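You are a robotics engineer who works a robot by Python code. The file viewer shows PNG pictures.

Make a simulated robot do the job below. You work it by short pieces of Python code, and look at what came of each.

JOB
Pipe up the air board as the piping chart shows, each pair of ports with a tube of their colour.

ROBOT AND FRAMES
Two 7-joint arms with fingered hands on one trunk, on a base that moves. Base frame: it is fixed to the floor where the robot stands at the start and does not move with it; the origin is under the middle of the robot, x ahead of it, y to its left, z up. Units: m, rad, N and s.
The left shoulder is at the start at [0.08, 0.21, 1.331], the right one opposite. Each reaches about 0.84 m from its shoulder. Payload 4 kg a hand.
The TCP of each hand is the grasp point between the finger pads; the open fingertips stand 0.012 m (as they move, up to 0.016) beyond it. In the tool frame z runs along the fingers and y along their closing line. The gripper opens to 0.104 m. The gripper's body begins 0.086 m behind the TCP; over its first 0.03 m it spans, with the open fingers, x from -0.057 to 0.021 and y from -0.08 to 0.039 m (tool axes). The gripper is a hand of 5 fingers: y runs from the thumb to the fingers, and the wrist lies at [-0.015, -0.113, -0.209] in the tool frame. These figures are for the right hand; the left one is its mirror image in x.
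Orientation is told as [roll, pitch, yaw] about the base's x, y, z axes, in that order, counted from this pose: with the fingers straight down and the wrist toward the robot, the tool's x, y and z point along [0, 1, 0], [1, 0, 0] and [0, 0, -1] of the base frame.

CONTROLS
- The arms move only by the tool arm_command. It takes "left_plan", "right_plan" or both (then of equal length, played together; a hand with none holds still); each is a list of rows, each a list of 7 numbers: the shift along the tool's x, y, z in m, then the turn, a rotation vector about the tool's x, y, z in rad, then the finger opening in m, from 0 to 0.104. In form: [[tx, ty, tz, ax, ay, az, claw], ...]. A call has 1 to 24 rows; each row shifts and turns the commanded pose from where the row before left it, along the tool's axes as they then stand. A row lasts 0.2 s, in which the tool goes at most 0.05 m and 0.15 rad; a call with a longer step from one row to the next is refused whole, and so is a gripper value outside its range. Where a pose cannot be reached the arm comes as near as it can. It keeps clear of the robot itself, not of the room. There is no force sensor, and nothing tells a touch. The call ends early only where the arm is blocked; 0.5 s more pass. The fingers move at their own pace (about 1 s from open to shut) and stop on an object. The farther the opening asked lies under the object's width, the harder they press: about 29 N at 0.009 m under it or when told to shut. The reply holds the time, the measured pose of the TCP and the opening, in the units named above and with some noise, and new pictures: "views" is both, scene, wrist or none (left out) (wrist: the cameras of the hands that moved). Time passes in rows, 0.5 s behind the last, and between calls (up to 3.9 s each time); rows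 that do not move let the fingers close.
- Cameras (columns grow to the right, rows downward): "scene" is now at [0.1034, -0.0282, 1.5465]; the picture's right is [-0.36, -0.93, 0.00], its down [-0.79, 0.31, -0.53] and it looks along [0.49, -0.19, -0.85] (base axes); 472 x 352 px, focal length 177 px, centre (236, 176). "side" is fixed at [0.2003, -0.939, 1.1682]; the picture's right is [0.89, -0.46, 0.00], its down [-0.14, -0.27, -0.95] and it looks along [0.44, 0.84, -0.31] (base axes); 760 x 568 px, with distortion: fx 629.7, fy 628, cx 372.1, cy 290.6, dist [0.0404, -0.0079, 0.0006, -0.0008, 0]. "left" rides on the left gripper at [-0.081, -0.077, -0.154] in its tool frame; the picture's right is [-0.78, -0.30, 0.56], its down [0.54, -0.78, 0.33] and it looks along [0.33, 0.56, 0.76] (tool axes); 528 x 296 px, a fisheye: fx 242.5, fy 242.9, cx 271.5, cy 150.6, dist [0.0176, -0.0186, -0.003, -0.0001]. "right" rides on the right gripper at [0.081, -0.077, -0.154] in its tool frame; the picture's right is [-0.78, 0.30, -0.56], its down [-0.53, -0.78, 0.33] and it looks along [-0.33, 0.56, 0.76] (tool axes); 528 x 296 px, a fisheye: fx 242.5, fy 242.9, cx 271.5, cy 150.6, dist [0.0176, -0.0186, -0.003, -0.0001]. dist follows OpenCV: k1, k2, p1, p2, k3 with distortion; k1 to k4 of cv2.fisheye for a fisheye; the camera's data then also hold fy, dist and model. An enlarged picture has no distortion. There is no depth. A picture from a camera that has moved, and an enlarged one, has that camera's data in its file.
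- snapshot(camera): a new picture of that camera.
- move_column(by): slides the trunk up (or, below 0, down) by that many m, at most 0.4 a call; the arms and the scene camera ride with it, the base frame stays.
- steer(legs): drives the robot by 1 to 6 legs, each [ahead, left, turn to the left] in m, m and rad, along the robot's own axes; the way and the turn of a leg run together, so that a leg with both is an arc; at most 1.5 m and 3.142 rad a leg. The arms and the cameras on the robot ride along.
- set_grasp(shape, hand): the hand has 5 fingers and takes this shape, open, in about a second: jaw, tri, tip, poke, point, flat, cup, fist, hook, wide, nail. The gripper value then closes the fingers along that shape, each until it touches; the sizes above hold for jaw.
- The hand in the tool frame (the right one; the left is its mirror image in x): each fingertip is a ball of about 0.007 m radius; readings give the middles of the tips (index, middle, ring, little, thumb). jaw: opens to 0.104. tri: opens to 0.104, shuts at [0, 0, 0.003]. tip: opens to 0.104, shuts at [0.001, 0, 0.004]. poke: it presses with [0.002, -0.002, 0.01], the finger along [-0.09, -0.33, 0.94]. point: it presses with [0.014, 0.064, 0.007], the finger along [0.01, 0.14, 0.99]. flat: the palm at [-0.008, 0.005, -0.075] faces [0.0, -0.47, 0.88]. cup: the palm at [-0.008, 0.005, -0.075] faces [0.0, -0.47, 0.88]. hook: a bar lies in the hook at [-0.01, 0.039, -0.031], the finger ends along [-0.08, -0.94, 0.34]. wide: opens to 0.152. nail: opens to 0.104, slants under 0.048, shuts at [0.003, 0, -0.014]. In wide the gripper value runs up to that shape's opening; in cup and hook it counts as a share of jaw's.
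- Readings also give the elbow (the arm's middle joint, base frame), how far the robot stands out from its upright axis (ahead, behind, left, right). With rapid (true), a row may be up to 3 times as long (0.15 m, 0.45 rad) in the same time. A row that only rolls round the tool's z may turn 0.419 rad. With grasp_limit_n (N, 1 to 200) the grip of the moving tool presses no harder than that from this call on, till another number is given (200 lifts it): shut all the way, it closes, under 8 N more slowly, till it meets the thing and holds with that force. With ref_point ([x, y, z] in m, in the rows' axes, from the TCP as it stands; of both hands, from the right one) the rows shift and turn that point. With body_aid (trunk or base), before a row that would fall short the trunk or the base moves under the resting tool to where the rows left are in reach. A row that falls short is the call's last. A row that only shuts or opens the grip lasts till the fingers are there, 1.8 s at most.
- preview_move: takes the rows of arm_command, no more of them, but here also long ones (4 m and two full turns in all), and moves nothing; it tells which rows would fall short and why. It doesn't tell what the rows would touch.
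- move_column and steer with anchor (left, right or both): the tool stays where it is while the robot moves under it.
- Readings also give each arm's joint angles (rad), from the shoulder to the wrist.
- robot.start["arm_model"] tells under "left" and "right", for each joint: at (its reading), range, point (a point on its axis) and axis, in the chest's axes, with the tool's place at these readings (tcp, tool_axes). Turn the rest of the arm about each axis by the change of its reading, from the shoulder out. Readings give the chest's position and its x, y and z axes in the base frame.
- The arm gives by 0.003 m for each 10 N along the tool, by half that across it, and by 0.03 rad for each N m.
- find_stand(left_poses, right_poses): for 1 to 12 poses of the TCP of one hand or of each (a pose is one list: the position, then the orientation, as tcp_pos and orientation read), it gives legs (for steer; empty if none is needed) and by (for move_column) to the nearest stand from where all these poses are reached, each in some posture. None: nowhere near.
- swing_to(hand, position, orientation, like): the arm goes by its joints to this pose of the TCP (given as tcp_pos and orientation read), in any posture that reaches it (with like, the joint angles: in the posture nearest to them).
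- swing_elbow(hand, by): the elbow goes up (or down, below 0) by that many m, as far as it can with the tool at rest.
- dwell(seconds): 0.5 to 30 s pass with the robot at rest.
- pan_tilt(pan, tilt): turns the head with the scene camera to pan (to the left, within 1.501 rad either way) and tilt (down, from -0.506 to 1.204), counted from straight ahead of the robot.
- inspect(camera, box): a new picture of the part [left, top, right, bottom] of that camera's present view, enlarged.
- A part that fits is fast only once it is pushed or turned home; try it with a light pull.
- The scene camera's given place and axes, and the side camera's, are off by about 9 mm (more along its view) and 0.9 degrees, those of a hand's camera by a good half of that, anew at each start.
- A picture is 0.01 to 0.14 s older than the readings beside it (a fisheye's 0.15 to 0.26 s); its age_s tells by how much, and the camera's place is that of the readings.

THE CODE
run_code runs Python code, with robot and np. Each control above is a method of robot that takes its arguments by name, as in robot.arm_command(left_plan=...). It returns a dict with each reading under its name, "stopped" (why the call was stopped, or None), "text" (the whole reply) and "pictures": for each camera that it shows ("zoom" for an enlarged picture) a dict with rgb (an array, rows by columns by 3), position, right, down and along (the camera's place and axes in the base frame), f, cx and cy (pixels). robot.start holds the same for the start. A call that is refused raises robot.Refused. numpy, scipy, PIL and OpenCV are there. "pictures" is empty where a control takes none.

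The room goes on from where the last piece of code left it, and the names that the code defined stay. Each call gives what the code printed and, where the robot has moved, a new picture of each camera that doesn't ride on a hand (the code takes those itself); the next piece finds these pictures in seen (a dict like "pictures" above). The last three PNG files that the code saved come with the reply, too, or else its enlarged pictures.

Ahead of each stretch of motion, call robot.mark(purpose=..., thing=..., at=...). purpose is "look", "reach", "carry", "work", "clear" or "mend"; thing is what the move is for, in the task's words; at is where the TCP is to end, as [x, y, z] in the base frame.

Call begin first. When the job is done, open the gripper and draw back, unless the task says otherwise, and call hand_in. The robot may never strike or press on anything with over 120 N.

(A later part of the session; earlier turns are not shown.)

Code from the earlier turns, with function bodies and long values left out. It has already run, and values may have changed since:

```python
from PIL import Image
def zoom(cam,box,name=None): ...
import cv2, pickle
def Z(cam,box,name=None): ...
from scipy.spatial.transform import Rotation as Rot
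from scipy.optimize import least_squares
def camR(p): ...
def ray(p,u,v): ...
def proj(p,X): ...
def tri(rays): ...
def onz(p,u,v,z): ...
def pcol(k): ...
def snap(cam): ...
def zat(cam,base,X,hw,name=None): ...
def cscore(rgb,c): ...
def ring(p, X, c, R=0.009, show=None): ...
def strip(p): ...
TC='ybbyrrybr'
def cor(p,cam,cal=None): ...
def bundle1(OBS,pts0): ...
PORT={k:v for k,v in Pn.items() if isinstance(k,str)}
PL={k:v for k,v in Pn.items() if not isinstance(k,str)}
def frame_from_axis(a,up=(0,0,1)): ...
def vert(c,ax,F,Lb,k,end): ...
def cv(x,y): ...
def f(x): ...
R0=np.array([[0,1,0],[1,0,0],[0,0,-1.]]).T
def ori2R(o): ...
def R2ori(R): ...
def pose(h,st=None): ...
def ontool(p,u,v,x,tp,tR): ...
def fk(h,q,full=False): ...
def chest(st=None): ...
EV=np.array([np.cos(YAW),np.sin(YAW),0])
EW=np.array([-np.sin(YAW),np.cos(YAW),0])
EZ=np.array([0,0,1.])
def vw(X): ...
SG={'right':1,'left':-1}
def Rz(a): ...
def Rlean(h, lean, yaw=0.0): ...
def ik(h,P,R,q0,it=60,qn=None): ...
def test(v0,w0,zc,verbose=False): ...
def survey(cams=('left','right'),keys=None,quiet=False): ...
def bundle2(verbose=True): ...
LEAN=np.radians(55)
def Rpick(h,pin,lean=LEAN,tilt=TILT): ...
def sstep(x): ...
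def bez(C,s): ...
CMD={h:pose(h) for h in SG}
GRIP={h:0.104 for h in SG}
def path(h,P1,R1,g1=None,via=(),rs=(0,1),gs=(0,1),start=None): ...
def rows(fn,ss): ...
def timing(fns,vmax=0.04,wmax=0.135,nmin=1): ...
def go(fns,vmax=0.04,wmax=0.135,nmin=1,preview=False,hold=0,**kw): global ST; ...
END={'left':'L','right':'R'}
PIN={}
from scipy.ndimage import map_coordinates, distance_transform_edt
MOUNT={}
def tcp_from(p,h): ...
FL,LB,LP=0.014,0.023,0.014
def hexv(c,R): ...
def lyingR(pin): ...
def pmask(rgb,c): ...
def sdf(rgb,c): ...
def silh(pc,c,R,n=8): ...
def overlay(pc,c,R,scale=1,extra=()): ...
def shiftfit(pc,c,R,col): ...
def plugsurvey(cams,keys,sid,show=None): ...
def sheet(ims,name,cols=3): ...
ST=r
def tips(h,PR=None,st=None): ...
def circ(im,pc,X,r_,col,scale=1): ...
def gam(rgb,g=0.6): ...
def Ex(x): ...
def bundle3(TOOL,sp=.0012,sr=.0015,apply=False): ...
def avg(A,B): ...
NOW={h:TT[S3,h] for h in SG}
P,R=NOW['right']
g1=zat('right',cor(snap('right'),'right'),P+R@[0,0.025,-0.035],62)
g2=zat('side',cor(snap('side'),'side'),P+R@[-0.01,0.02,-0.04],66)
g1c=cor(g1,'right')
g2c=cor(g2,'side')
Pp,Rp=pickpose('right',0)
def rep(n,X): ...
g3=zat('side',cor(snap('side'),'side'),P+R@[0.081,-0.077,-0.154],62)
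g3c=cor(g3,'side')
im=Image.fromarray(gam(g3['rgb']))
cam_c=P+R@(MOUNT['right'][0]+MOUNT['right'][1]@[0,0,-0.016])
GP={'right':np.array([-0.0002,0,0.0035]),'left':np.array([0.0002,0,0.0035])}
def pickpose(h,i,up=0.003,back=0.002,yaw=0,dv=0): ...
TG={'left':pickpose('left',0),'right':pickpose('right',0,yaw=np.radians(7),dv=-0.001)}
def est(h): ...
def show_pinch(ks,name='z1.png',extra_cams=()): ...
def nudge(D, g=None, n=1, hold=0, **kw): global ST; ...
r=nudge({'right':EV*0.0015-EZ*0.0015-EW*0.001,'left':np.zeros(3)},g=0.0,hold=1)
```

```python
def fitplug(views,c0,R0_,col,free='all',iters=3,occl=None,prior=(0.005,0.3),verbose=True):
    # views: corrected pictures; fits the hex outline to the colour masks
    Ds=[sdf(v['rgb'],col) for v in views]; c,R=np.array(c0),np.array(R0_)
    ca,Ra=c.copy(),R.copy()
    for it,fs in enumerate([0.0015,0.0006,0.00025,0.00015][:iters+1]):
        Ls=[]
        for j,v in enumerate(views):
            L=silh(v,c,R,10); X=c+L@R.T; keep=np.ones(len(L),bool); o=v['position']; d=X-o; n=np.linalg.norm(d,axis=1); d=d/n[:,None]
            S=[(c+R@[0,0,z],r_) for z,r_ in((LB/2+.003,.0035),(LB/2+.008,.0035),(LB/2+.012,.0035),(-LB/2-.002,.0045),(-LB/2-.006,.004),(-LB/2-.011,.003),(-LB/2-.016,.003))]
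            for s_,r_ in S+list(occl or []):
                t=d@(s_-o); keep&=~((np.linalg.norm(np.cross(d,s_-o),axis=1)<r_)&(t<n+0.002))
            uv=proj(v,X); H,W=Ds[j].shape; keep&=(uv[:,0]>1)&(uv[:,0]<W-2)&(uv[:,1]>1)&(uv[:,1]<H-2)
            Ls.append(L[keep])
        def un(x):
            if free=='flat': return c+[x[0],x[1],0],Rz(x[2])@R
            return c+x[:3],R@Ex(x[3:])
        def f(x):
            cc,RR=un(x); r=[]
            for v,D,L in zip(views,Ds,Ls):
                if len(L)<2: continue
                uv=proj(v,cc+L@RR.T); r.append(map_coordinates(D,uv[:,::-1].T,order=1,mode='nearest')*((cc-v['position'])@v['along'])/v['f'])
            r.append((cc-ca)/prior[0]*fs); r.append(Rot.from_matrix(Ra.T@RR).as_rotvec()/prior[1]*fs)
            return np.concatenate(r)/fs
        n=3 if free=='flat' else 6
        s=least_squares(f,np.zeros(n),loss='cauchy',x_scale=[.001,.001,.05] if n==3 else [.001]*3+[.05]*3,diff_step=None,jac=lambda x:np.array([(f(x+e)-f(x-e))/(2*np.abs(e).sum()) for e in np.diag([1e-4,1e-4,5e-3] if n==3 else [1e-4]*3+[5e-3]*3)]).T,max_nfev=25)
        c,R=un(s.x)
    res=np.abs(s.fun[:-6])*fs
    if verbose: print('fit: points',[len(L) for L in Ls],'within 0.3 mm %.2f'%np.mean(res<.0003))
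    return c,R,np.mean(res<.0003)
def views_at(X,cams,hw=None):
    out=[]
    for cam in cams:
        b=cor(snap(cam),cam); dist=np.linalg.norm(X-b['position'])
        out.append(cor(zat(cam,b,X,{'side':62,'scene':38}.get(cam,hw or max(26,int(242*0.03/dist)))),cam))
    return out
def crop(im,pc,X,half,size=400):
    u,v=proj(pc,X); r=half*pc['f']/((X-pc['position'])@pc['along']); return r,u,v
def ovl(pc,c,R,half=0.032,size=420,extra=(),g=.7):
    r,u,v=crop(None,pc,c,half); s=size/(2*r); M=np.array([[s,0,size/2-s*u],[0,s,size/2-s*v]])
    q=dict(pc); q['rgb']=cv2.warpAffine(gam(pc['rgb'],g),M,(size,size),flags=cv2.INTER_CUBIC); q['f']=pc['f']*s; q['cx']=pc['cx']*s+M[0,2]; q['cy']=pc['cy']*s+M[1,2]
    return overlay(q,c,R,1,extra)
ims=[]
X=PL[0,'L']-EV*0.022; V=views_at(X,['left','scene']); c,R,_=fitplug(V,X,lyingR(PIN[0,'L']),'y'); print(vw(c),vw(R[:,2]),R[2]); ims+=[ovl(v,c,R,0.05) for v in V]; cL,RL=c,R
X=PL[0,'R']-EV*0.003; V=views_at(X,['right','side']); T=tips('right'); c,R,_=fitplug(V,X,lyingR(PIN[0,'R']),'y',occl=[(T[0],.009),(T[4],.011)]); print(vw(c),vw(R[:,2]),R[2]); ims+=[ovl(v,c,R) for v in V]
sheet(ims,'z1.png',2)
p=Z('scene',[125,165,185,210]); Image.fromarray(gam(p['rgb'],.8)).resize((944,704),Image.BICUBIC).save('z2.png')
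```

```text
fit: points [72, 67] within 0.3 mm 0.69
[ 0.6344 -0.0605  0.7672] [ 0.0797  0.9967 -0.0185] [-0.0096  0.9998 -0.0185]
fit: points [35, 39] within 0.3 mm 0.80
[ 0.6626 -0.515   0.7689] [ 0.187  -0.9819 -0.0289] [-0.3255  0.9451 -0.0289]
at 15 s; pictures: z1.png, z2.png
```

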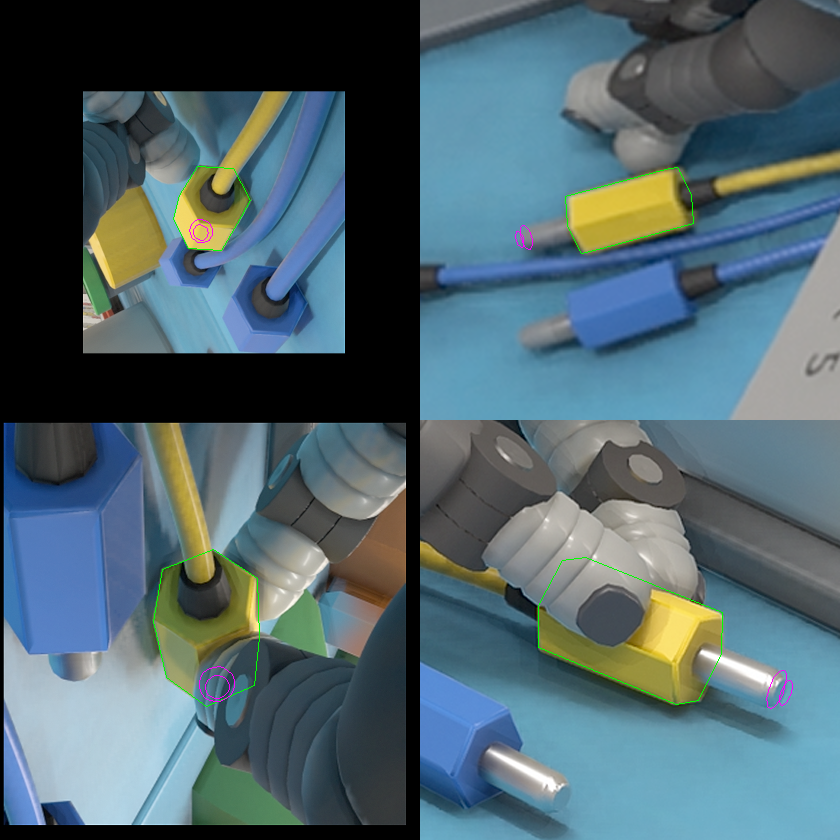

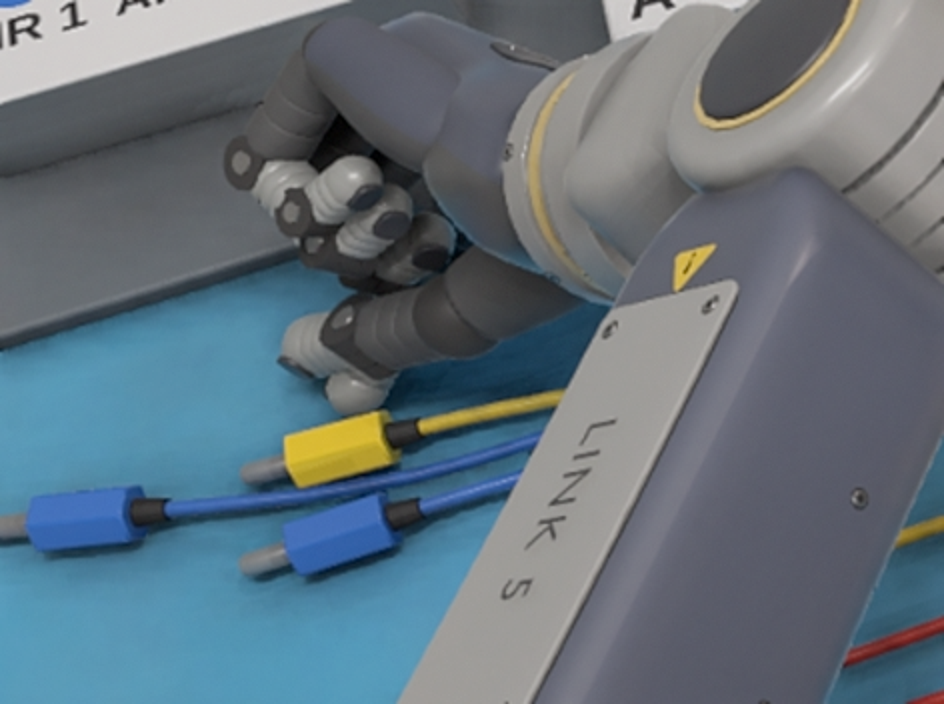

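```python
robot.mark(purpose='mend',thing='yellow tube plugs',at=[float(a) for a in cL])
for h in SG: CMD[h]=est(h)[0]
PL[0,'L']=cL.copy(); PL[0,'L'][2]=PL[1,'L'][2]; 
ZA=PL[1,'L'][2]; TILT=0.
def Rpick(h,pin,lean=LEAN,tilt=0.):
    s=SG[h]; psi=np.arctan2(pin[1],pin[0])+s*np.pi/2
    return Rz(psi)@Rot.from_rotvec([0,tilt,0]).as_matrix()@Rot.from_rotvec([-s*lean,0,0]).as_matrix()@R0
# left: up, open, thumb over the groove between the yellow and the blue plug
RL_=Rpick('left',PIN[0,'L']); thumb=np.array([0,-0.0205,0.003])
Pl=PL[0,'L']-EV*0.0135+EZ*0.016-RL_@thumb
Rr=Rpick('right',Rz(np.radians(6))@PIN[0,'R']); Pr=c+EZ*0.006-Rr@GP['right']+EV*0.001
fn={'left':path('left',Pl,RL_,0.026,via=[CMD['left'][0]+EZ*0.035,Pl+EZ*0.02],gs=(0.3,0.6)),'right':path('right',Pr,Rr,0.023,via=[CMD['right'][0],CMD['right'][0]],gs=(0,0.15),rs=(0.4,1))}
r=go(fn,nmin=7,hold=1)
print(r['left_fingertips'],r['right_fingertips'])
def relook(h,k,cams,guess=None,free='flat'):
    X=PL[k] if guess is None else guess; V=views_at(X,cams); PR=est(h)[0]; T=tips(h,PR)
    occ=[(T[0],.009),(T[4],.010),(T[4]+PR[1]@[0,-.003,-.02],.012),(T[4]+PR[1]@[0,-.005,-.035],.012),(T[0]+PR[1]@[0,.007,-.016],.01)]
    c,R,q=fitplug(V,X,lyingR(PIN[k]),TC[k[0]],occl=occ,free=free)
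    print(k,vw(c),'moved mm',np.round(vw(c-PL[k])*1000,1),'pin',vw(R[:,2]),'| index',np.round(vw(T[0]-c)*1000,1),'thumb',np.round(vw(T[4]-c)*1000,1))
    return c,R,[ovl(v,c,R,extra=[(T[0],.0075),(T[4],.0075)]) for v in V]
PIN[0,'R']=R[:,2]*[1,1,0]; PIN[0,'R']/=np.linalg.norm(PIN[0,'R']); PL[0,'R']=np.r_[c[:2],ZA]
cR,RR,i1=relook('right',(0,'R'),['right','side']); cL,RL,i2=relook('left',(0,'L'),['left','scene']); sheet(i1+i2,'z1.png',2)
```

```text
left 8 rows; at [ 0.6383 -0.0619  0.7838] err mm [-3.1  0.6 -1.5] rot [ 0.001  0.    -0.001] open 0.0287 q [-0.187, 0.346, -0.442, 1.173, -0.958, -1.422, 0.417]
right 8 rows; at [ 0.6639 -0.5117  0.7734] err mm [ 0.8  0.3 -3.4] rot [0.002 0.004 0.002] open 0.0229 q [-0.134, 0.239, -0.218, 1.248, -1.018, -1.056, 0.22]
[[0.0001, 0.0194, 0.0043], [0.0088, -0.0046, -0.0471], [0.0256, -0.0076, -0.0563], [0.0365, -0.0078, -0.0619], [0.0, -0.0206, 0.0029]] [[-0.0002, 0.0192, 0.004], [-0.0092, -0.0043, -0.0466], [-0.0245, -0.0068, -0.0553], [-0.0358, -0.0081, -0.0611], [0.0001, -0.0198, 0.0027]]
fit: points [57, 50] within 0.3 mm 0.57
(0, 'R') [ 0.6692 -0.5144  0.7676] moved mm [6.6 0.6 0. ] pin [ 0.0758 -0.9971  0.    ] | index [15.5  1.8  3.4] thumb [-23.3  -2.1   4. ]
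fit: points [63, 9] within 0.3 mm 0.32
(0, 'L') [ 0.6327 -0.0611  0.7676] moved mm [-1.7 -0.6  0. ] pin [-0.0088  1.      0.    ] | index [25.7  3.1 13.6] thumb [-14.3   1.   14.3]
at 18 s; pictures: scene, side, z1.png
```

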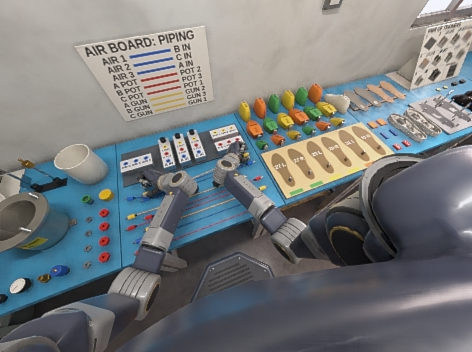

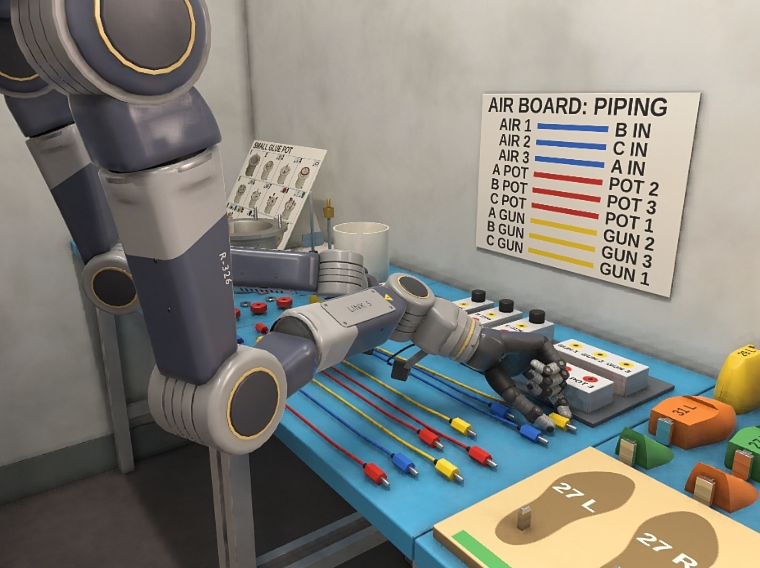

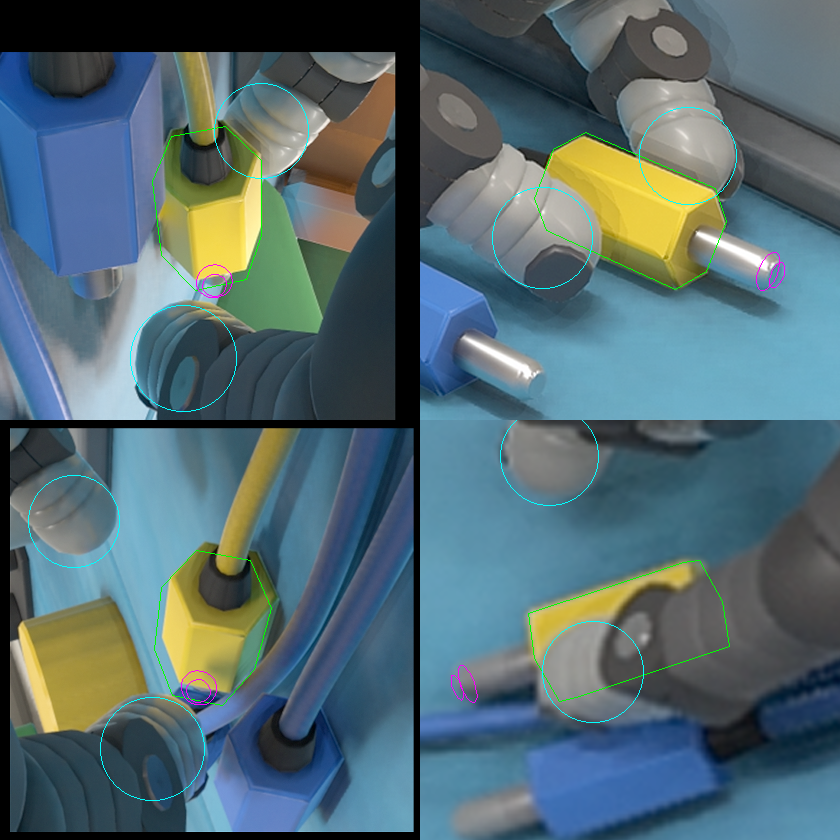

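```python
def corh(p,h,PR):
    q=dict(p); P,R=PR; q['position']=P+R@MOUNT[h][0]; q['right'],q['down'],q['along']=(R@MOUNT[h][1]).T; return cor(q,h)
def views_at(X,cams,hw=None,tools=None):
    out=[]
    for cam in cams:
        b=cor(snap(cam),cam); dist=np.linalg.norm(X-b['position'])
        p=zat(cam,b,X,{'side':62,'scene':38}.get(cam,hw or max(26,int(242*0.03/dist))))
        out.append(corh(p,cam,(tools or {}).get(cam) or est(cam)[0]) if cam in SG else cor(p,cam)); out[-1]['cam']=cam
    return out
def fingers_occ(h,PR):
    T=tips(h,PR); R=PR[1]
    return [(T[0],.0088),(T[4],.0095),(T[4]+R@[0,-.001,-.01],.0095),(T[4]+R@[0,-.003,-.02],.0115),(T[4]+R@[0,-.005,-.035],.011),(T[0]+R@[0,.007,-.016],.01)]
def relook(h,k,guess=None,cams=None,pr=0.004):
    X=PL[k] if guess is None else guess; PR=est(h)[0]; V=views_at(X,cams or [h],tools={h:PR}); T=tips(h,PR)
    Rl=lyingR(PIN[k]); uv,sc,inl=shiftfit(V[0],X,Rl,TC[k[0]])
    if abs(sc)<0.15:
        o,d=ray(V[0],*uv); X1=o+d*((X-o)@d)
    else: X1=X
    c,R,q=fitplug(V,X1,Rl,TC[k[0]],occl=fingers_occ(h,PR),prior=(pr,0.1))
    print(k,vw(c),'moved mm',np.round(vw(c-PL[k])*1000,1),'pin',vw(R[:,2]),'roll %.2f'%R[2,0],'| index',np.round(vw(T[0]-c)*1000,1),'thumb',np.round(vw(T[4]-c)*1000,1))
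    return c,R,[ovl(v,c,R,extra=[(T[0],.0075),(T[4],.0075)]) for v in V],PR
PL[0,'R']=cR; PIN[0,'R']=RR[:,2]
cR,RR,i1,PRr=relook('right',(0,'R')); cL,RL,i2,PRl=relook('left',(0,'L')); sheet(i1+i2,'z1.png',2)
```

```text
fit: points [62] within 0.3 mm 0.66
(0, 'R') [ 0.6718 -0.5179  0.7667] moved mm [ 2.6 -3.5 -0.9] pin [ 0.1059 -0.9943 -0.0133] roll -0.03 | index [12.9  5.3  4.2] thumb [-25.9   1.4   4.9]
fit: points [72] within 0.3 mm 0.75
(0, 'L') [ 0.6355 -0.0552  0.7649] moved mm [ 1.1  5.3 -2.6] pin [ 0.0001  1.     -0.0001] roll 0.01 | index [22.9 -2.9 16.3] thumb [-17.  -5.  17.]
at 18 s; pictures: z1.png
```

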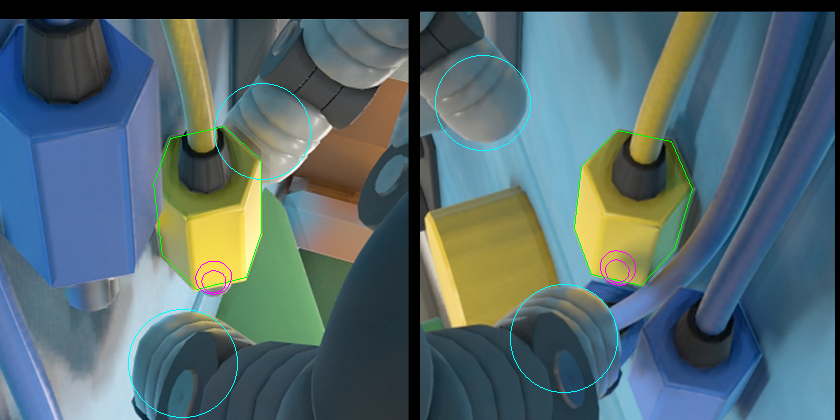

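```python
FL,LB=0.0138,0.0228
CMD['right']=PRr; CMD['left']=PRl
PL[0,'R']=EV*0.670+EW*(-0.5144)+EZ*ZA
Pl,Rl=PRl; Pr,Rr=PRr
A=Pl+EV*0.0018-EZ*0.0075; B=A+EV*0.030
def poly(h,pts,R=None,g=None):
    R=CMD[h][1] if R is None else R; pts=[CMD[h][0]]+list(pts); g=GRIP[h] if g is None else g; n=len(pts)-1
    def fn(s):
        i=min(int(s*n),n-1); t=s*n-i; return pts[i]*(1-t)+pts[i+1]*t,R,g
    return fn
def go_pts(D,**kw):
    # D: hand -> list of world points, one row each
    global ST
    pl={h:rows(poly(h,p),np.arange(1,len(p)+1)/len(p)) for h,p in D.items()}
    r=robot.arm_command(**{h+'_plan':p for h,p in pl.items()},**kw); ST=r
    for h,p in D.items():
        CMD[h]=(p[-1],CMD[h][1]); P,R=pose(h); print(h,'at',vw(P),'err mm',np.round(vw(P-p[-1])*1000,1),'rot',np.round(Rot.from_matrix(R@CMD[h][1].T).as_rotvec(),3),'open',r[h+'_gripper_width'],r['stopped'] or '')
    return r
Tr=Pr+EV*0.004-EZ*0.0042
r=go_pts({'left':[(Pl+A)/2,A]+[A+(B-A)*t for t in(.12,.35,.6,.85,1)],'right':[Pr+(Tr-Pr)*t for t in(.25,.5,.75,1,1,1,1)]})
print(r['left_fingertips'],r['right_fingertips'])
def flatfit(h,k,guess=None):
    # the plug in the hand camera, its place along the tube kept
    X=PL[k] if guess is None else guess; PR=est(h)[0]; V=views_at(X,[h],hw=46,tools={h:PR}); T=tips(h,PR); v=V[0]
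    a=PIN[k].copy(); Rl=lyingR(a); uv,sc,inl=shiftfit(v,X,Rl,TC[k[0]]); o,d=ray(v,*uv); X1=o+d*((X-o)@a)/(d@a) if abs(sc)<0.2 else X
    c,R,q=fitplug(V,X1,Rl,TC[k[0]],occl=fingers_occ(h,PR),prior=(0.004,0.1),verbose=False)
    d=c-o; c=o+d*((X-o)@a)/(d@a)
    print(k,'q %.2f'%q,vw(c),'moved mm',np.round(vw(c-PL[k])*1000,1),'pin',vw(R[:,2]),'roll %.2f'%R[2,0],'| index',np.round(vw(T[0]-c)*1000,1),'thumb',np.round(vw(T[4]-c)*1000,1))
    return c,R,ovl(v,c,R,extra=[(T[0],.0075),(T[4],.0075)]),PR
cR,RR,i1,PRr=flatfit('right',(0,'R')); cL,RL,i2,PRl=flatfit('left',(0,'L'),PL[0,'L']+EV*0.029)
V=views_at(cL,['scene'])+views_at(cR,['side']); sheet([i1,i2,ovl(V[1],cR,RR),ovl(V[0],cL,RL,0.05)],'z1.png',2)
```

```text
left at [ 0.6709 -0.0629  0.7772] err mm [ 0.1 -0.8  1.1] rot [-0.     0.001 -0.001] open 0.0292 
right at [ 0.668  -0.511   0.7702] err mm [-1.2  0.8  1.3] rot [ 0.    -0.001 -0.001] open 0.0228 
[[0.0001, 0.0194, 0.0043], [0.0088, -0.0046, -0.0471], [0.0256, -0.0076, -0.0563], [0.0365, -0.0078, -0.0619], [0.0, -0.0206, 0.0029]] [[0.0003, 0.0186, 0.0036], [-0.0092, -0.0043, -0.0466], [-0.0245, -0.0068, -0.0553], [-0.0358, -0.0081, -0.0611], [0.0001, -0.0198, 0.0027]]
(0, 'R') q 0.73 [ 0.6687 -0.5145  0.7676] moved mm [-1.3 -0.1  0.1] pin [ 0.0792 -0.9968 -0.0139] roll 0.00 | index [18.4  2.9 -0.4] thumb [-19.8  -1.5   0.4]
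(0, 'L') q 0.96 [ 0.6628 -0.0605  0.7661] moved mm [28.5 -0.  -1.4] pin [ 0.1938  0.9807 -0.0238] roll -0.02 | index [27.8  1.2  8.1] thumb [-12.2  -0.9   8.8]
at 20 s; pictures: scene, side, z1.png
```

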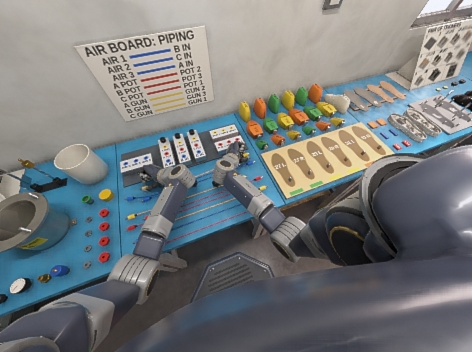

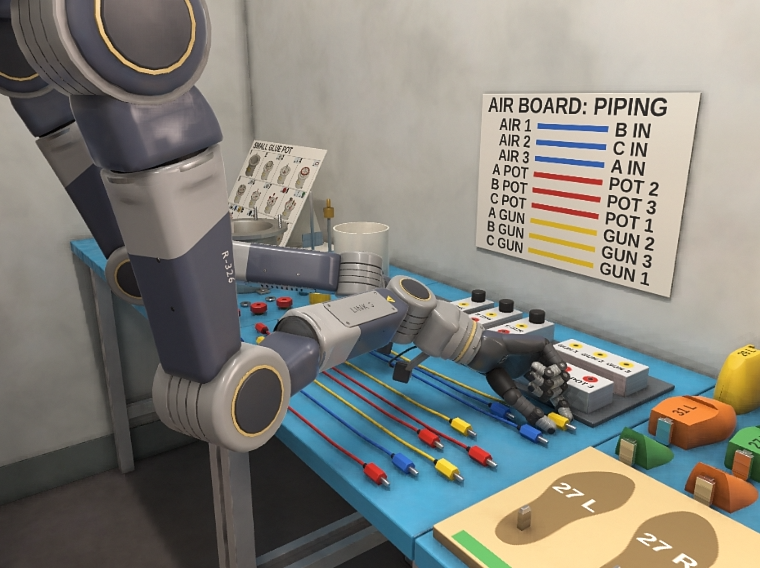

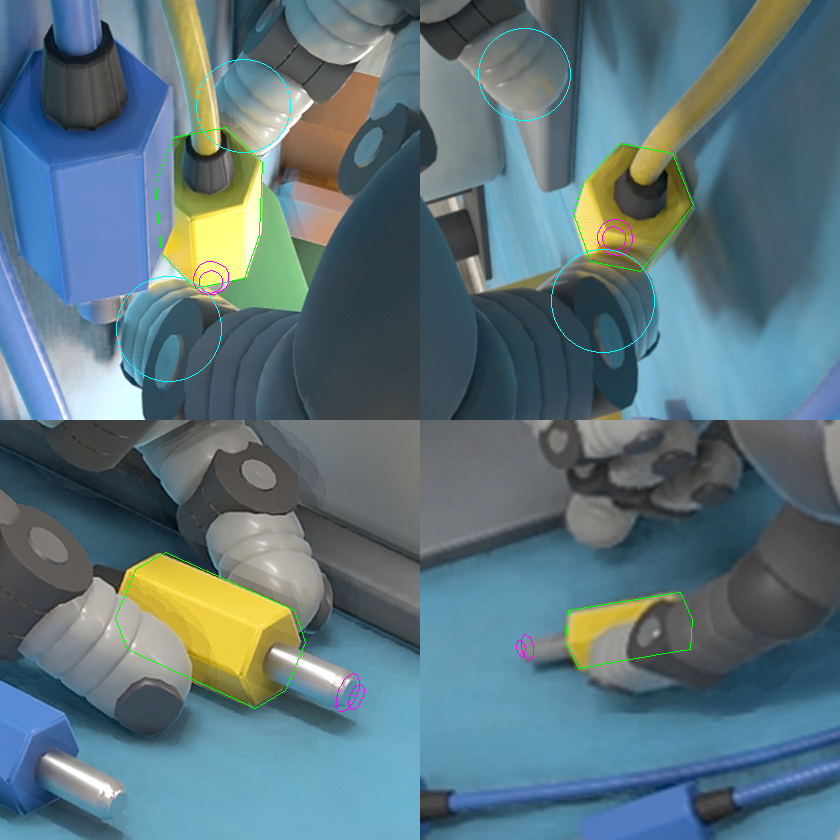

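```python
def setplug(k,c,R):
    PL[k]=np.r_[c[:2],ZA]; a=R[:,2]*[1,1,0]; PIN[k]=a/np.linalg.norm(a)
setplug((0,'R'),cR,RR); setplug((0,'L'),cL,RL)
CMD['left']=PRl; CMD['right']=PRr
Rl=Rpick('left',PIN[0,'L']); Pl=cL-PIN[0,'L']*0.001-EZ*0.0005-Rl@GP['left']
r=go({'left':path('left',Pl,Rl,0.023,via=[Pl+EZ*0.008],rs=(0,.7))},nmin=3,hold=1)
cL,RL,i2,PRl=flatfit('left',(0,'L')); V=views_at(cL,['scene']); sheet([i2,ovl(V[0],cL,RL,0.05)],'z1.png',2)
```

```text
left 4 rows; at [ 0.662  -0.0671  0.7691] err mm [-0.  -2.6  1.6] rot [-0.    -0.006 -0.002] open 0.0228 q [-0.098, 0.276, -0.466, 1.203, -0.986, -1.155, 0.326]
(0, 'L') q 0.76 [ 0.6626 -0.0605  0.767 ] moved mm [-0.3  0.1 -0.6] pin [0.0491 0.9983 0.0303] roll 0.00 | index [17.7 -5.9  0.2] thumb [-18.1   1.2   1.1]
at 21 s; pictures: scene, side, z1.png
```

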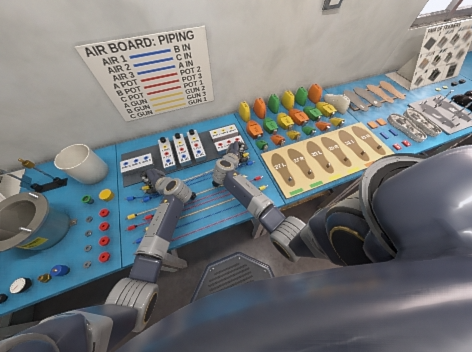

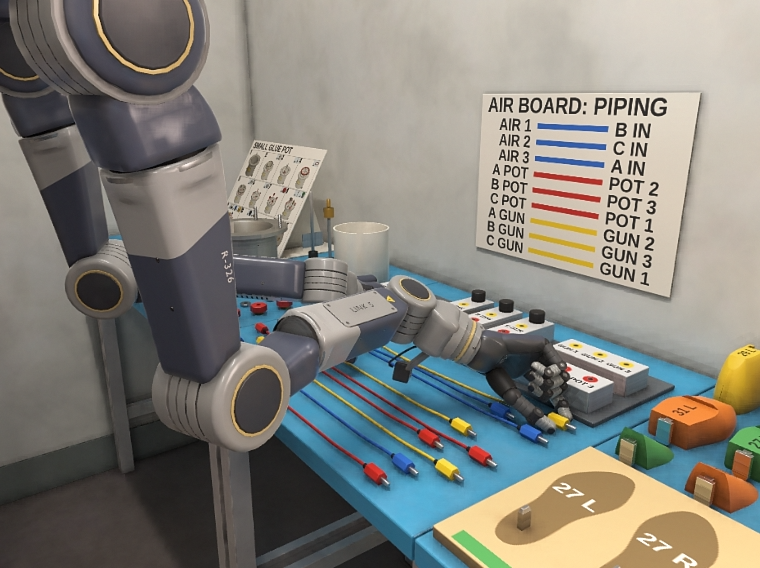

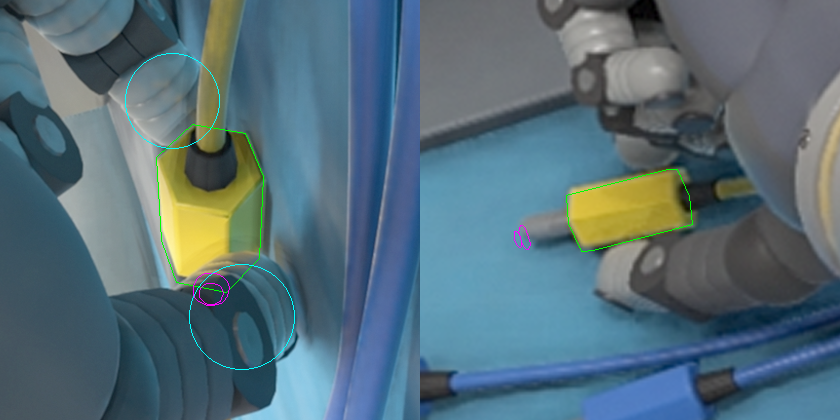

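```python
robot.mark(purpose='reach',thing='yellow tube plugs',at=[float(a) for a in PL[0,'R']])
t0=ST['t']; r=nudge({'right':np.zeros(3),'left':np.zeros(3)},g=0.0,grasp_limit_n=6); print(r['t']-t0)
print(r['left_fingertips'],r['right_fingertips'])
cR,RR,i1,PRr=flatfit('right',(0,'R')); cL,RL,i2,PRl=flatfit('left',(0,'L'))
V=views_at(cL,['scene'])+views_at(cR,['side']); sheet([i1,i2,ovl(V[1],cR,RR),ovl(V[0],cL,RL,0.04)],'z1.png',2)
```

```text
right asked [0. 0. 0.] moved [0.6 0.2 0.2] rot [ 0.001 -0.002 -0.   ] open 0.0068 
left asked [0. 0. 0.] moved [1.3 1.4 1.1] rot [ 0.001 -0.002 -0.001] open 0.0063 
0.6999999999999993
[[-0.0003, 0.0145, 0.006], [0.0088, -0.0046, -0.0471], [0.0243, -0.0072, -0.0544], [0.0372, -0.0079, -0.0627], [0.0016, -0.013, 0.0029]] [[-0.0003, 0.0126, 0.0051], [-0.0092, -0.0043, -0.0466], [-0.0245, -0.0068, -0.0553], [-0.0358, -0.0081, -0.0611], [0.0004, -0.0148, 0.0036]]
(0, 'R') q 0.58 [ 0.6713 -0.5143  0.7679] moved mm [2.6 0.2 0.4] pin [ 0.174  -0.9816 -0.0781] roll -0.29 | index [10.3  0.4 -0.6] thumb [-17.1  -1.6  -0.2]
(0, 'L') q 0.97 [ 0.665  -0.061   0.7673] moved mm [ 2.2 -0.4 -0.3] pin [0.1308 0.9914 0.0076] roll -0.01 | index [13.9 -3.4 -1.2] thumb [-13.4   0.6   1.9]
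at 22 s; pictures: scene, side, z1.png
```

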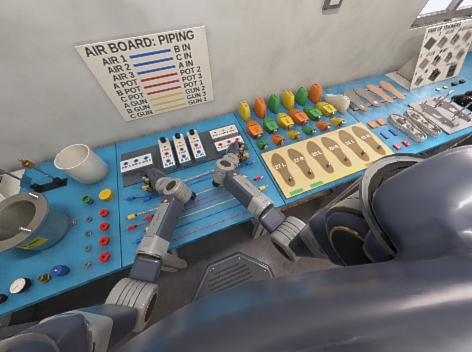

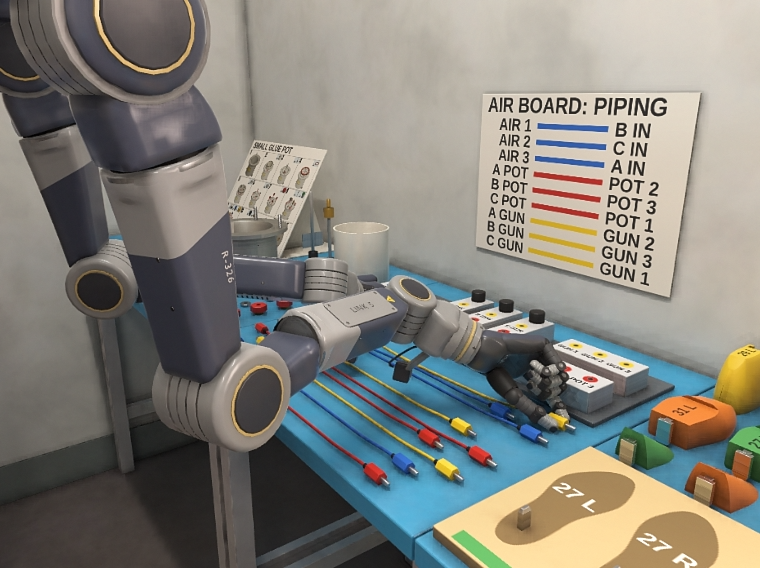

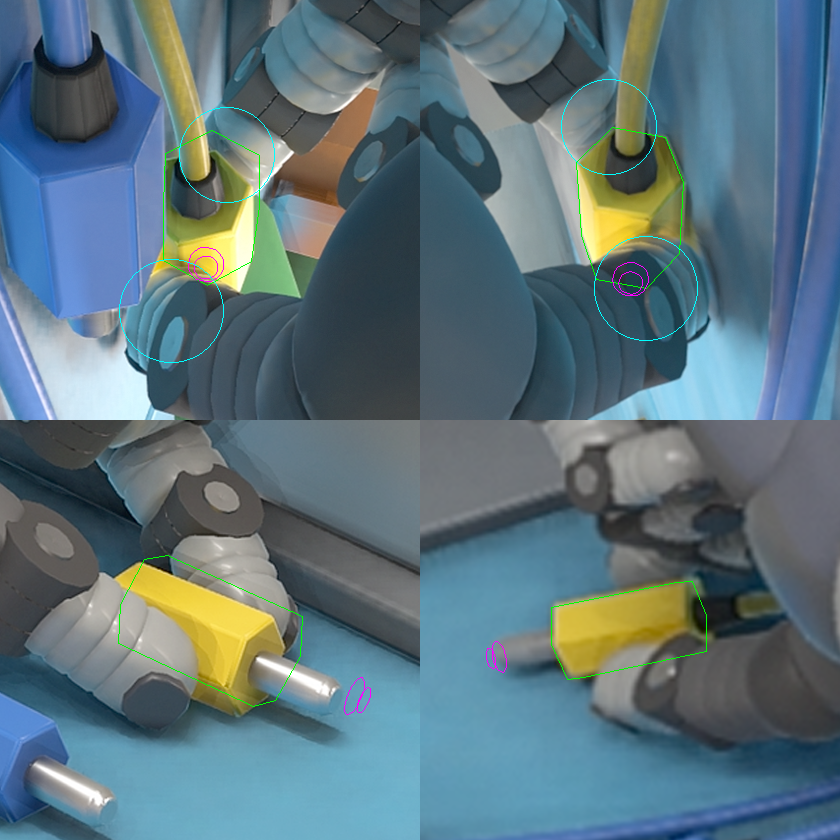

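```python
CMD['left']=PRl; CMD['right']=PRr
robot.mark(purpose='carry',thing='yellow tube',at=[float(a) for a in PORT['GUN1']+EZ*0.015])
r=go_pts({h:[CMD[h][0]+EZ*z for z in(.004,.012,.022,.034,.042)] for h in SG})
print(r['left_fingertips'],r['right_fingertips'])
HOLD={}
def nominal_hold(h):
    a=np.array([-SG[h]*np.cos(LEAN),0,np.sin(LEAN)]); x=np.array([0,1.,0]); return GP[h]+a*0.001,np.array([x,np.cross(a,x),a]).T
def inhand(h,col,cams,guess=None,show=True,pr=(0.003,0.15),occ_other=True):
    PR=est(h)[0]; P,R=PR; g=guess or HOLD.get(h) or nominal_hold(h); c0,Rp=P+R@g[0],R@g[1]
    V=views_at(c0,cams,tools={h:PR}); occ=fingers_occ(h,PR); best=None
    for roll in(0,-.35,.35):
        o=fitplug(V,c0,Rp@Ex([0,0,roll]),col,occl=occ,prior=pr,verbose=False)
        if best is None or o[2]>best[2]+0.02: best=o
    c,Rp,q=best; HOLD[h]=(R.T@(c-P),R.T@Rp); a=HOLD[h][1][:,2]
    print(h,'q %.2f'%q,'centre in tool',np.round(HOLD[h][0]*1000,1),'axis',np.round(a,3),'pivot deg %.1f'%np.degrees(np.arctan2(-SG[h]*a[0],a[2])),'roll %.0f'%((np.degrees(np.arctan2(HOLD[h][1][1,1],HOLD[h][1][1,0]))+30)%60-30))
    return c,Rp,[ovl(v,c,Rp) for v in V],PR
cR,RR,i1,PRr=inhand('right','y',['right','side','scene']); cL,RL,i2,PRl=inhand('left','y',['left','scene']); sheet(i1+i2,'z1.png',3)
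```

```text
right at [ 0.6661 -0.5126  0.8117] err mm [-2.4 -1.3 -0.3] rot [ 0.002  0.001 -0.001] open 0.0079 
left at [ 0.6632 -0.0655  0.8122] err mm [-0.6  0.7  0.5] rot [-0.001  0.004  0.004] open 0.0086 
[[-0.0007, 0.0131, 0.0048], [0.0074, -0.003, -0.0537], [0.0247, -0.0053, -0.0608], [0.0362, -0.0066, -0.0662], [0.0003, -0.0132, 0.0025]] [[0.0013, 0.0106, 0.0047], [-0.0083, -0.003, -0.0546], [-0.0245, -0.0063, -0.0605], [-0.0359, -0.0071, -0.067], [-0.0001, -0.0157, 0.003]]
right q 0.75 centre in tool [ 2.  -2.2  4.2] axis [-0.552 -0.037  0.833] pivot deg 33.5 roll -16
left q 0.74 centre in tool [-0.2  1.8  7.9] axis [0.473 0.035 0.88 ] pivot deg 28.2 roll 14
at 24 s; pictures: scene, side, z1.png
```

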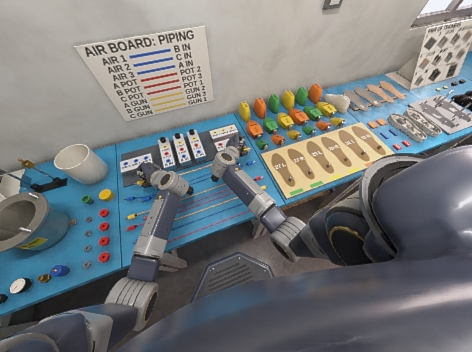

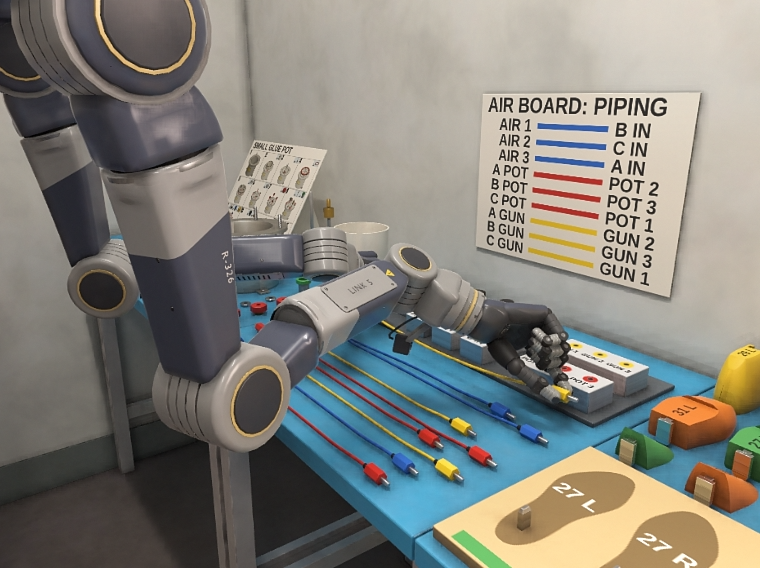

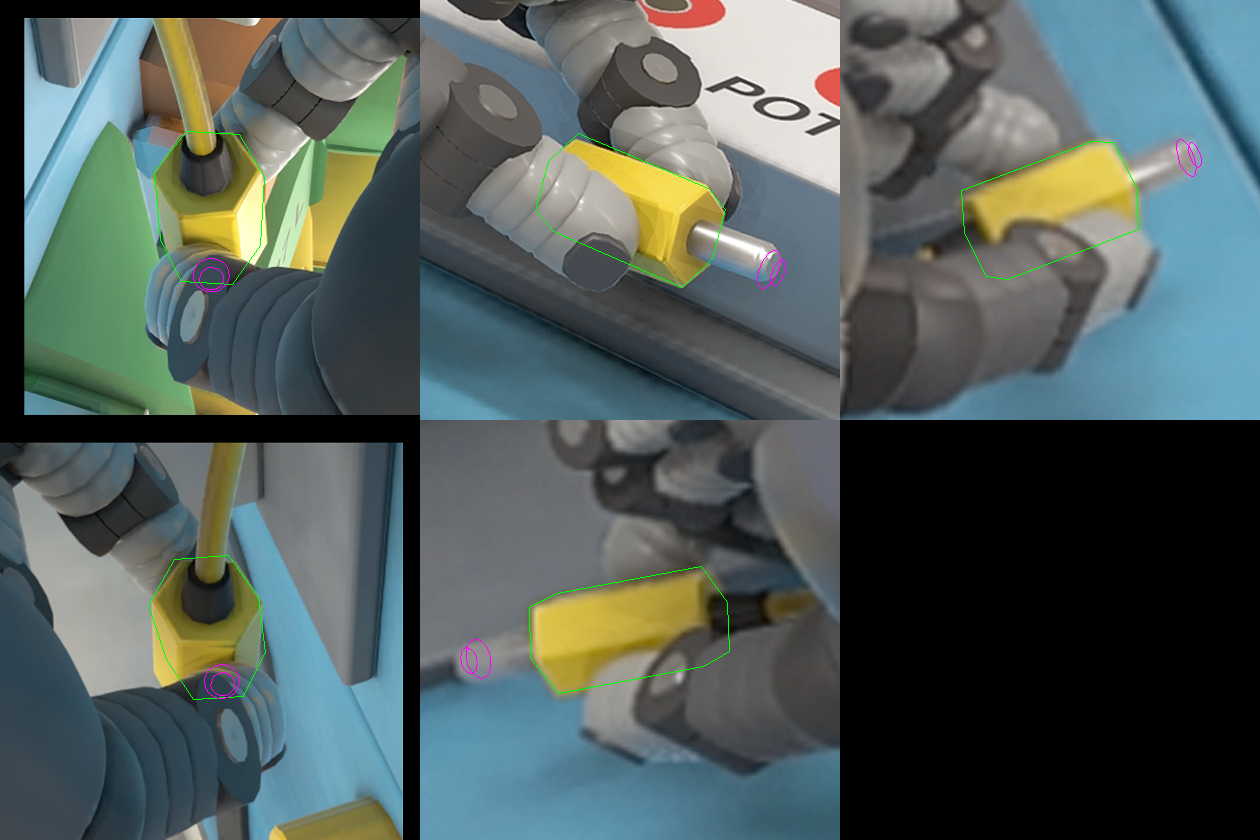

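```python
def spheres(h,g=0.013):
    a=g/2
    S=[(0,-a-.007,.003,.008),(.001,-a-.012,-.02,.011),(.003,-.025,-.038,.01),(.006,-.03,-.055,.012),(.008,-.04,-.08,.018),(.005,-.045,-.105,.02),
       (0,a+.007,.004,.008),(.001,a+.015,-.012,.009),(.004,a+.023,-.035,.0095),(.008,.028,-.056,.009),(.012,.025,-.078,.012),
       (-.014,.033,-.030,.010),(-.013,.018,-.030,.008),(-.012,.004,-.030,.010),(-.009,-.004,-.05,.008),
       (-.031,.026,-.035,.010),(-.03,.012,-.036,.008),(-.028,-.003,-.038,.010),(-.025,-.007,-.058,.008),
       (-.046,.014,-.045,.010),(-.042,-.009,-.046,.010),(-.037,-.008,-.064,.008),(-.046,.017,-.062,.009),(-.046,.02,-.08,.012),
       (-.03,-.01,-.10,.028),(-.005,-.01,-.10,.028),(-.018,-.045,-.125,.038),(-.015,-.07,-.152,.045),(-.015,-.09,-.18,.045),(-.015,-.113,-.209,.055),
       (.086,-.086,-.166,.021),(.055,-.08,-.155,.012),(.085,-.1,-.185,.01)]
    S=np.array(S); S[:,0]*=SG[h]; return S
DONE=[]   # ports that hold a plug
MV=np.array([EV,EW,EZ])
def clear_env(h,P,R,g=0.013,skip=()):
    S=spheres(h,g); X=(P+S[:,:3]@R.T)@MV.T; r=S[:,3]; zp=PORT['AIN'][2]; out={}
    def box(lo,hi): return np.linalg.norm(np.maximum(np.maximum(np.array(lo)-X,X-np.array(hi)),0),axis=1)-r
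    def cyl(c,rad,top): return np.hypot(np.maximum(np.hypot(X[:,0]-c[0],X[:,1]-c[1])-rad,0),np.maximum(X[:,2]-top,0))-r
    out['table']=(X[:,2]-r-(ZA-.007))[[i for i in range(len(r)) if i not in(0,6)]]; out['wall']=0.95-X[:,0]-r
    for n in 'ABC':
        q=vw(PORT[n+'IN']); out[n]=box([q[0]-.03,q[1]-.0245,0],[q[0]+.138,q[1]+.0245,zp]); out['knob'+n]=cyl([q[0]+.119,q[1]],.0125,zp+.0165)
    for n in('AIR','POT','GUN'):
        q=vw(PORT[n+'2']); out[n]=box([q[0]-(.04 if n=='AIR' else .035),q[1]-.066,0],[q[0]+.022,q[1]+.066,zp])
    for k in DONE:
        if k not in skip: q=vw(PORT[k]); out[k]=np.minimum(cyl(q,.0081,zp+.023),cyl(q,.004,zp+.033))
    k=min(out,key=lambda k:out[k].min()); return out[k].min(),k
def clear_hands(A,B):
    a=spheres('left');b=spheres('right'); Xa=A[0]+a[:,:3]@A[1].T; Xb=B[0]+b[:,:3]@B[1].T
    return (np.linalg.norm(Xa[:,None]-Xb[None],axis=2)-a[:,3,None]-b[None,:,3]).min()
def check(fns):
    hh=[];ee={h:[] for h in SG}
    for s in np.linspace(0,1,31):
        Q={h:(fns[h](s) if h in fns else (*CMD[h],GRIP[h])) for h in SG}; hh.append(clear_hands(Q['left'],Q['right']))
        for h in SG: ee[h].append((*clear_env(h,Q[h][0],Q[h][1],max(Q[h][2],.013)),s))
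    print('hands apart %.3f at s=%.2f'%(min(hh),np.argmin(hh)/30),{h:'%.4f %s s=%.2f'%min(ee[h]) for h in SG})
def insert_pose(h,port,yaw,gap,hold=None):
    # tool pose that stands the held plug upright, its tip 'gap' over the port
    c,Rp=hold or HOLD.get(h) or nominal_hold(h); a=Rp[:,2]
    R=Rlean(h,np.arctan2(-SG[h]*a[0],a[2]),yaw); w=R@a; ax=np.cross(w,-EZ); R=Ex(ax/max(np.linalg.norm(ax),1e-9)*np.arcsin(np.linalg.norm(ax)))@R
    return PORT[port]+EZ*gap-R@(c+a*(LB/2+LP)),R
CMD['left']=PRl; CMD['right']=PRr
YW={'left':np.radians(40),'right':np.radians(10)}; TP={'left':'CGUN','right':'GUN1'}
fn={}
for h in SG:
    P,R=insert_pose(h,TP[h],YW[h],0.006,nominal_hold(h)); M=P+EZ*0.10+EV*0.04-EW*SG[h]*0.02; P0_=CMD[h][0]
    fn[h]=path(h,M,R,via=[P0_+EZ*0.12+EW*SG[h]*0.01,P0_+EZ*0.16+(M-P0_)*[1,1,0]*0.45],rs=(0,0.9))
check(fn); go(fn,preview=True)
check({h:path(h,*insert_pose(h,TP[h],YW[h],-0.014,nominal_hold(h)),start=fn[h](1.)[:2]) for h in SG})
```

```text
hands apart 0.054 at s=0.00 {'right': '0.0192 POT s=0.00', 'left': '0.0476 A s=0.00'}
16 rows: every row is in reach
left fingertips at the last pose, as now bent (base frame): [[0.904, -0.159, 0.93], [0.863, -0.145, 0.974], [0.848, -0.135, 0.97], [0.838, -0.128, 0.968], [0.886, -0.179, 0.932]]
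right fingertips at the last pose, as now bent (base frame): [[0.929, -0.31, 0.933], [0.913, -0.352, 0.976], [0.91, -0.368, 0.972], [0.908, -0.381, 0.971], [0.903, -0.311, 0.934]]
hands apart 0.039 at s=1.00 {'right': '0.0041 GUN s=1.00', 'left': '0.0035 knobC s=0.93'}
at 24 s; pictures: scene, side
```

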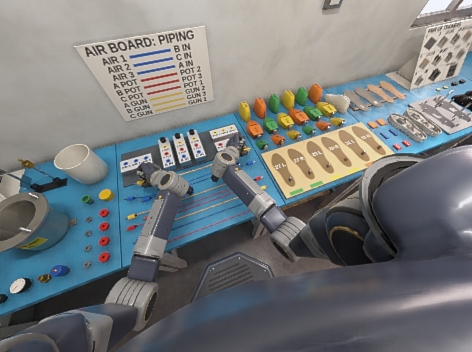

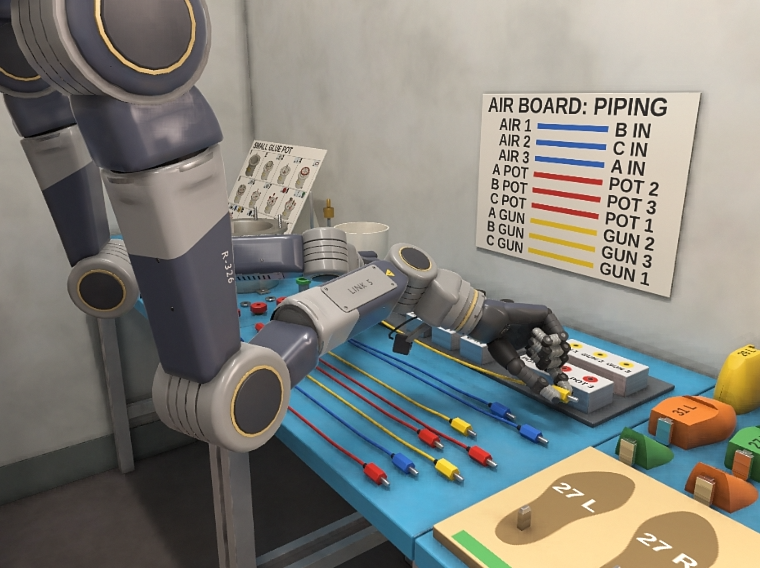

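```python
r=go(fn)
print(r['left_fingertips'],r['right_fingertips'])
def overview(name='z1.png'):
    a=Z('side',[330,130,700,440]); b=Z('scene',[105,105,265,225])
    sheet([Image.fromarray(a['rgb']),Image.fromarray(b['rgb']).resize((760,568),Image.BICUBIC),Image.fromarray(gam(snap('left')['rgb'],.8)).resize((760,426),Image.BICUBIC),Image.fromarray(gam(snap('right')['rgb'],.8)).resize((760,426),Image.BICUBIC)],name,2)
overview()
```

```text
right 16 rows; at [ 0.866  -0.4405  0.9369] err mm [2.1 0.1 1.1] rot [-0.003 -0.005 -0.005] open 0.0104 q [0.028, 1.037, 0.342, 0.707, 0.307, -1.077, 0.016]
left 16 rows; at [ 0.8588 -0.2914  0.9342] err mm [-2.7  1.9 -1.6] rot [ 0.002  0.001 -0.002] open 0.0087 q [-0.403, 0.988, -0.017, 0.756, -0.408, -0.979, 1.422]
[[-0.0007, 0.0131, 0.0048], [0.0086, -0.0047, -0.054], [0.0247, -0.0055, -0.0623], [0.0361, -0.007, -0.0685], [0.0012, -0.0132, 0.0023]] [[0.0013, 0.0106, 0.0047], [-0.0085, -0.0034, -0.0539], [-0.0253, -0.0061, -0.0627], [-0.0372, -0.0071, -0.0669], [0.0007, -0.0146, 0.0032]]
at 28 s; pictures: scene, side, z1.png
```

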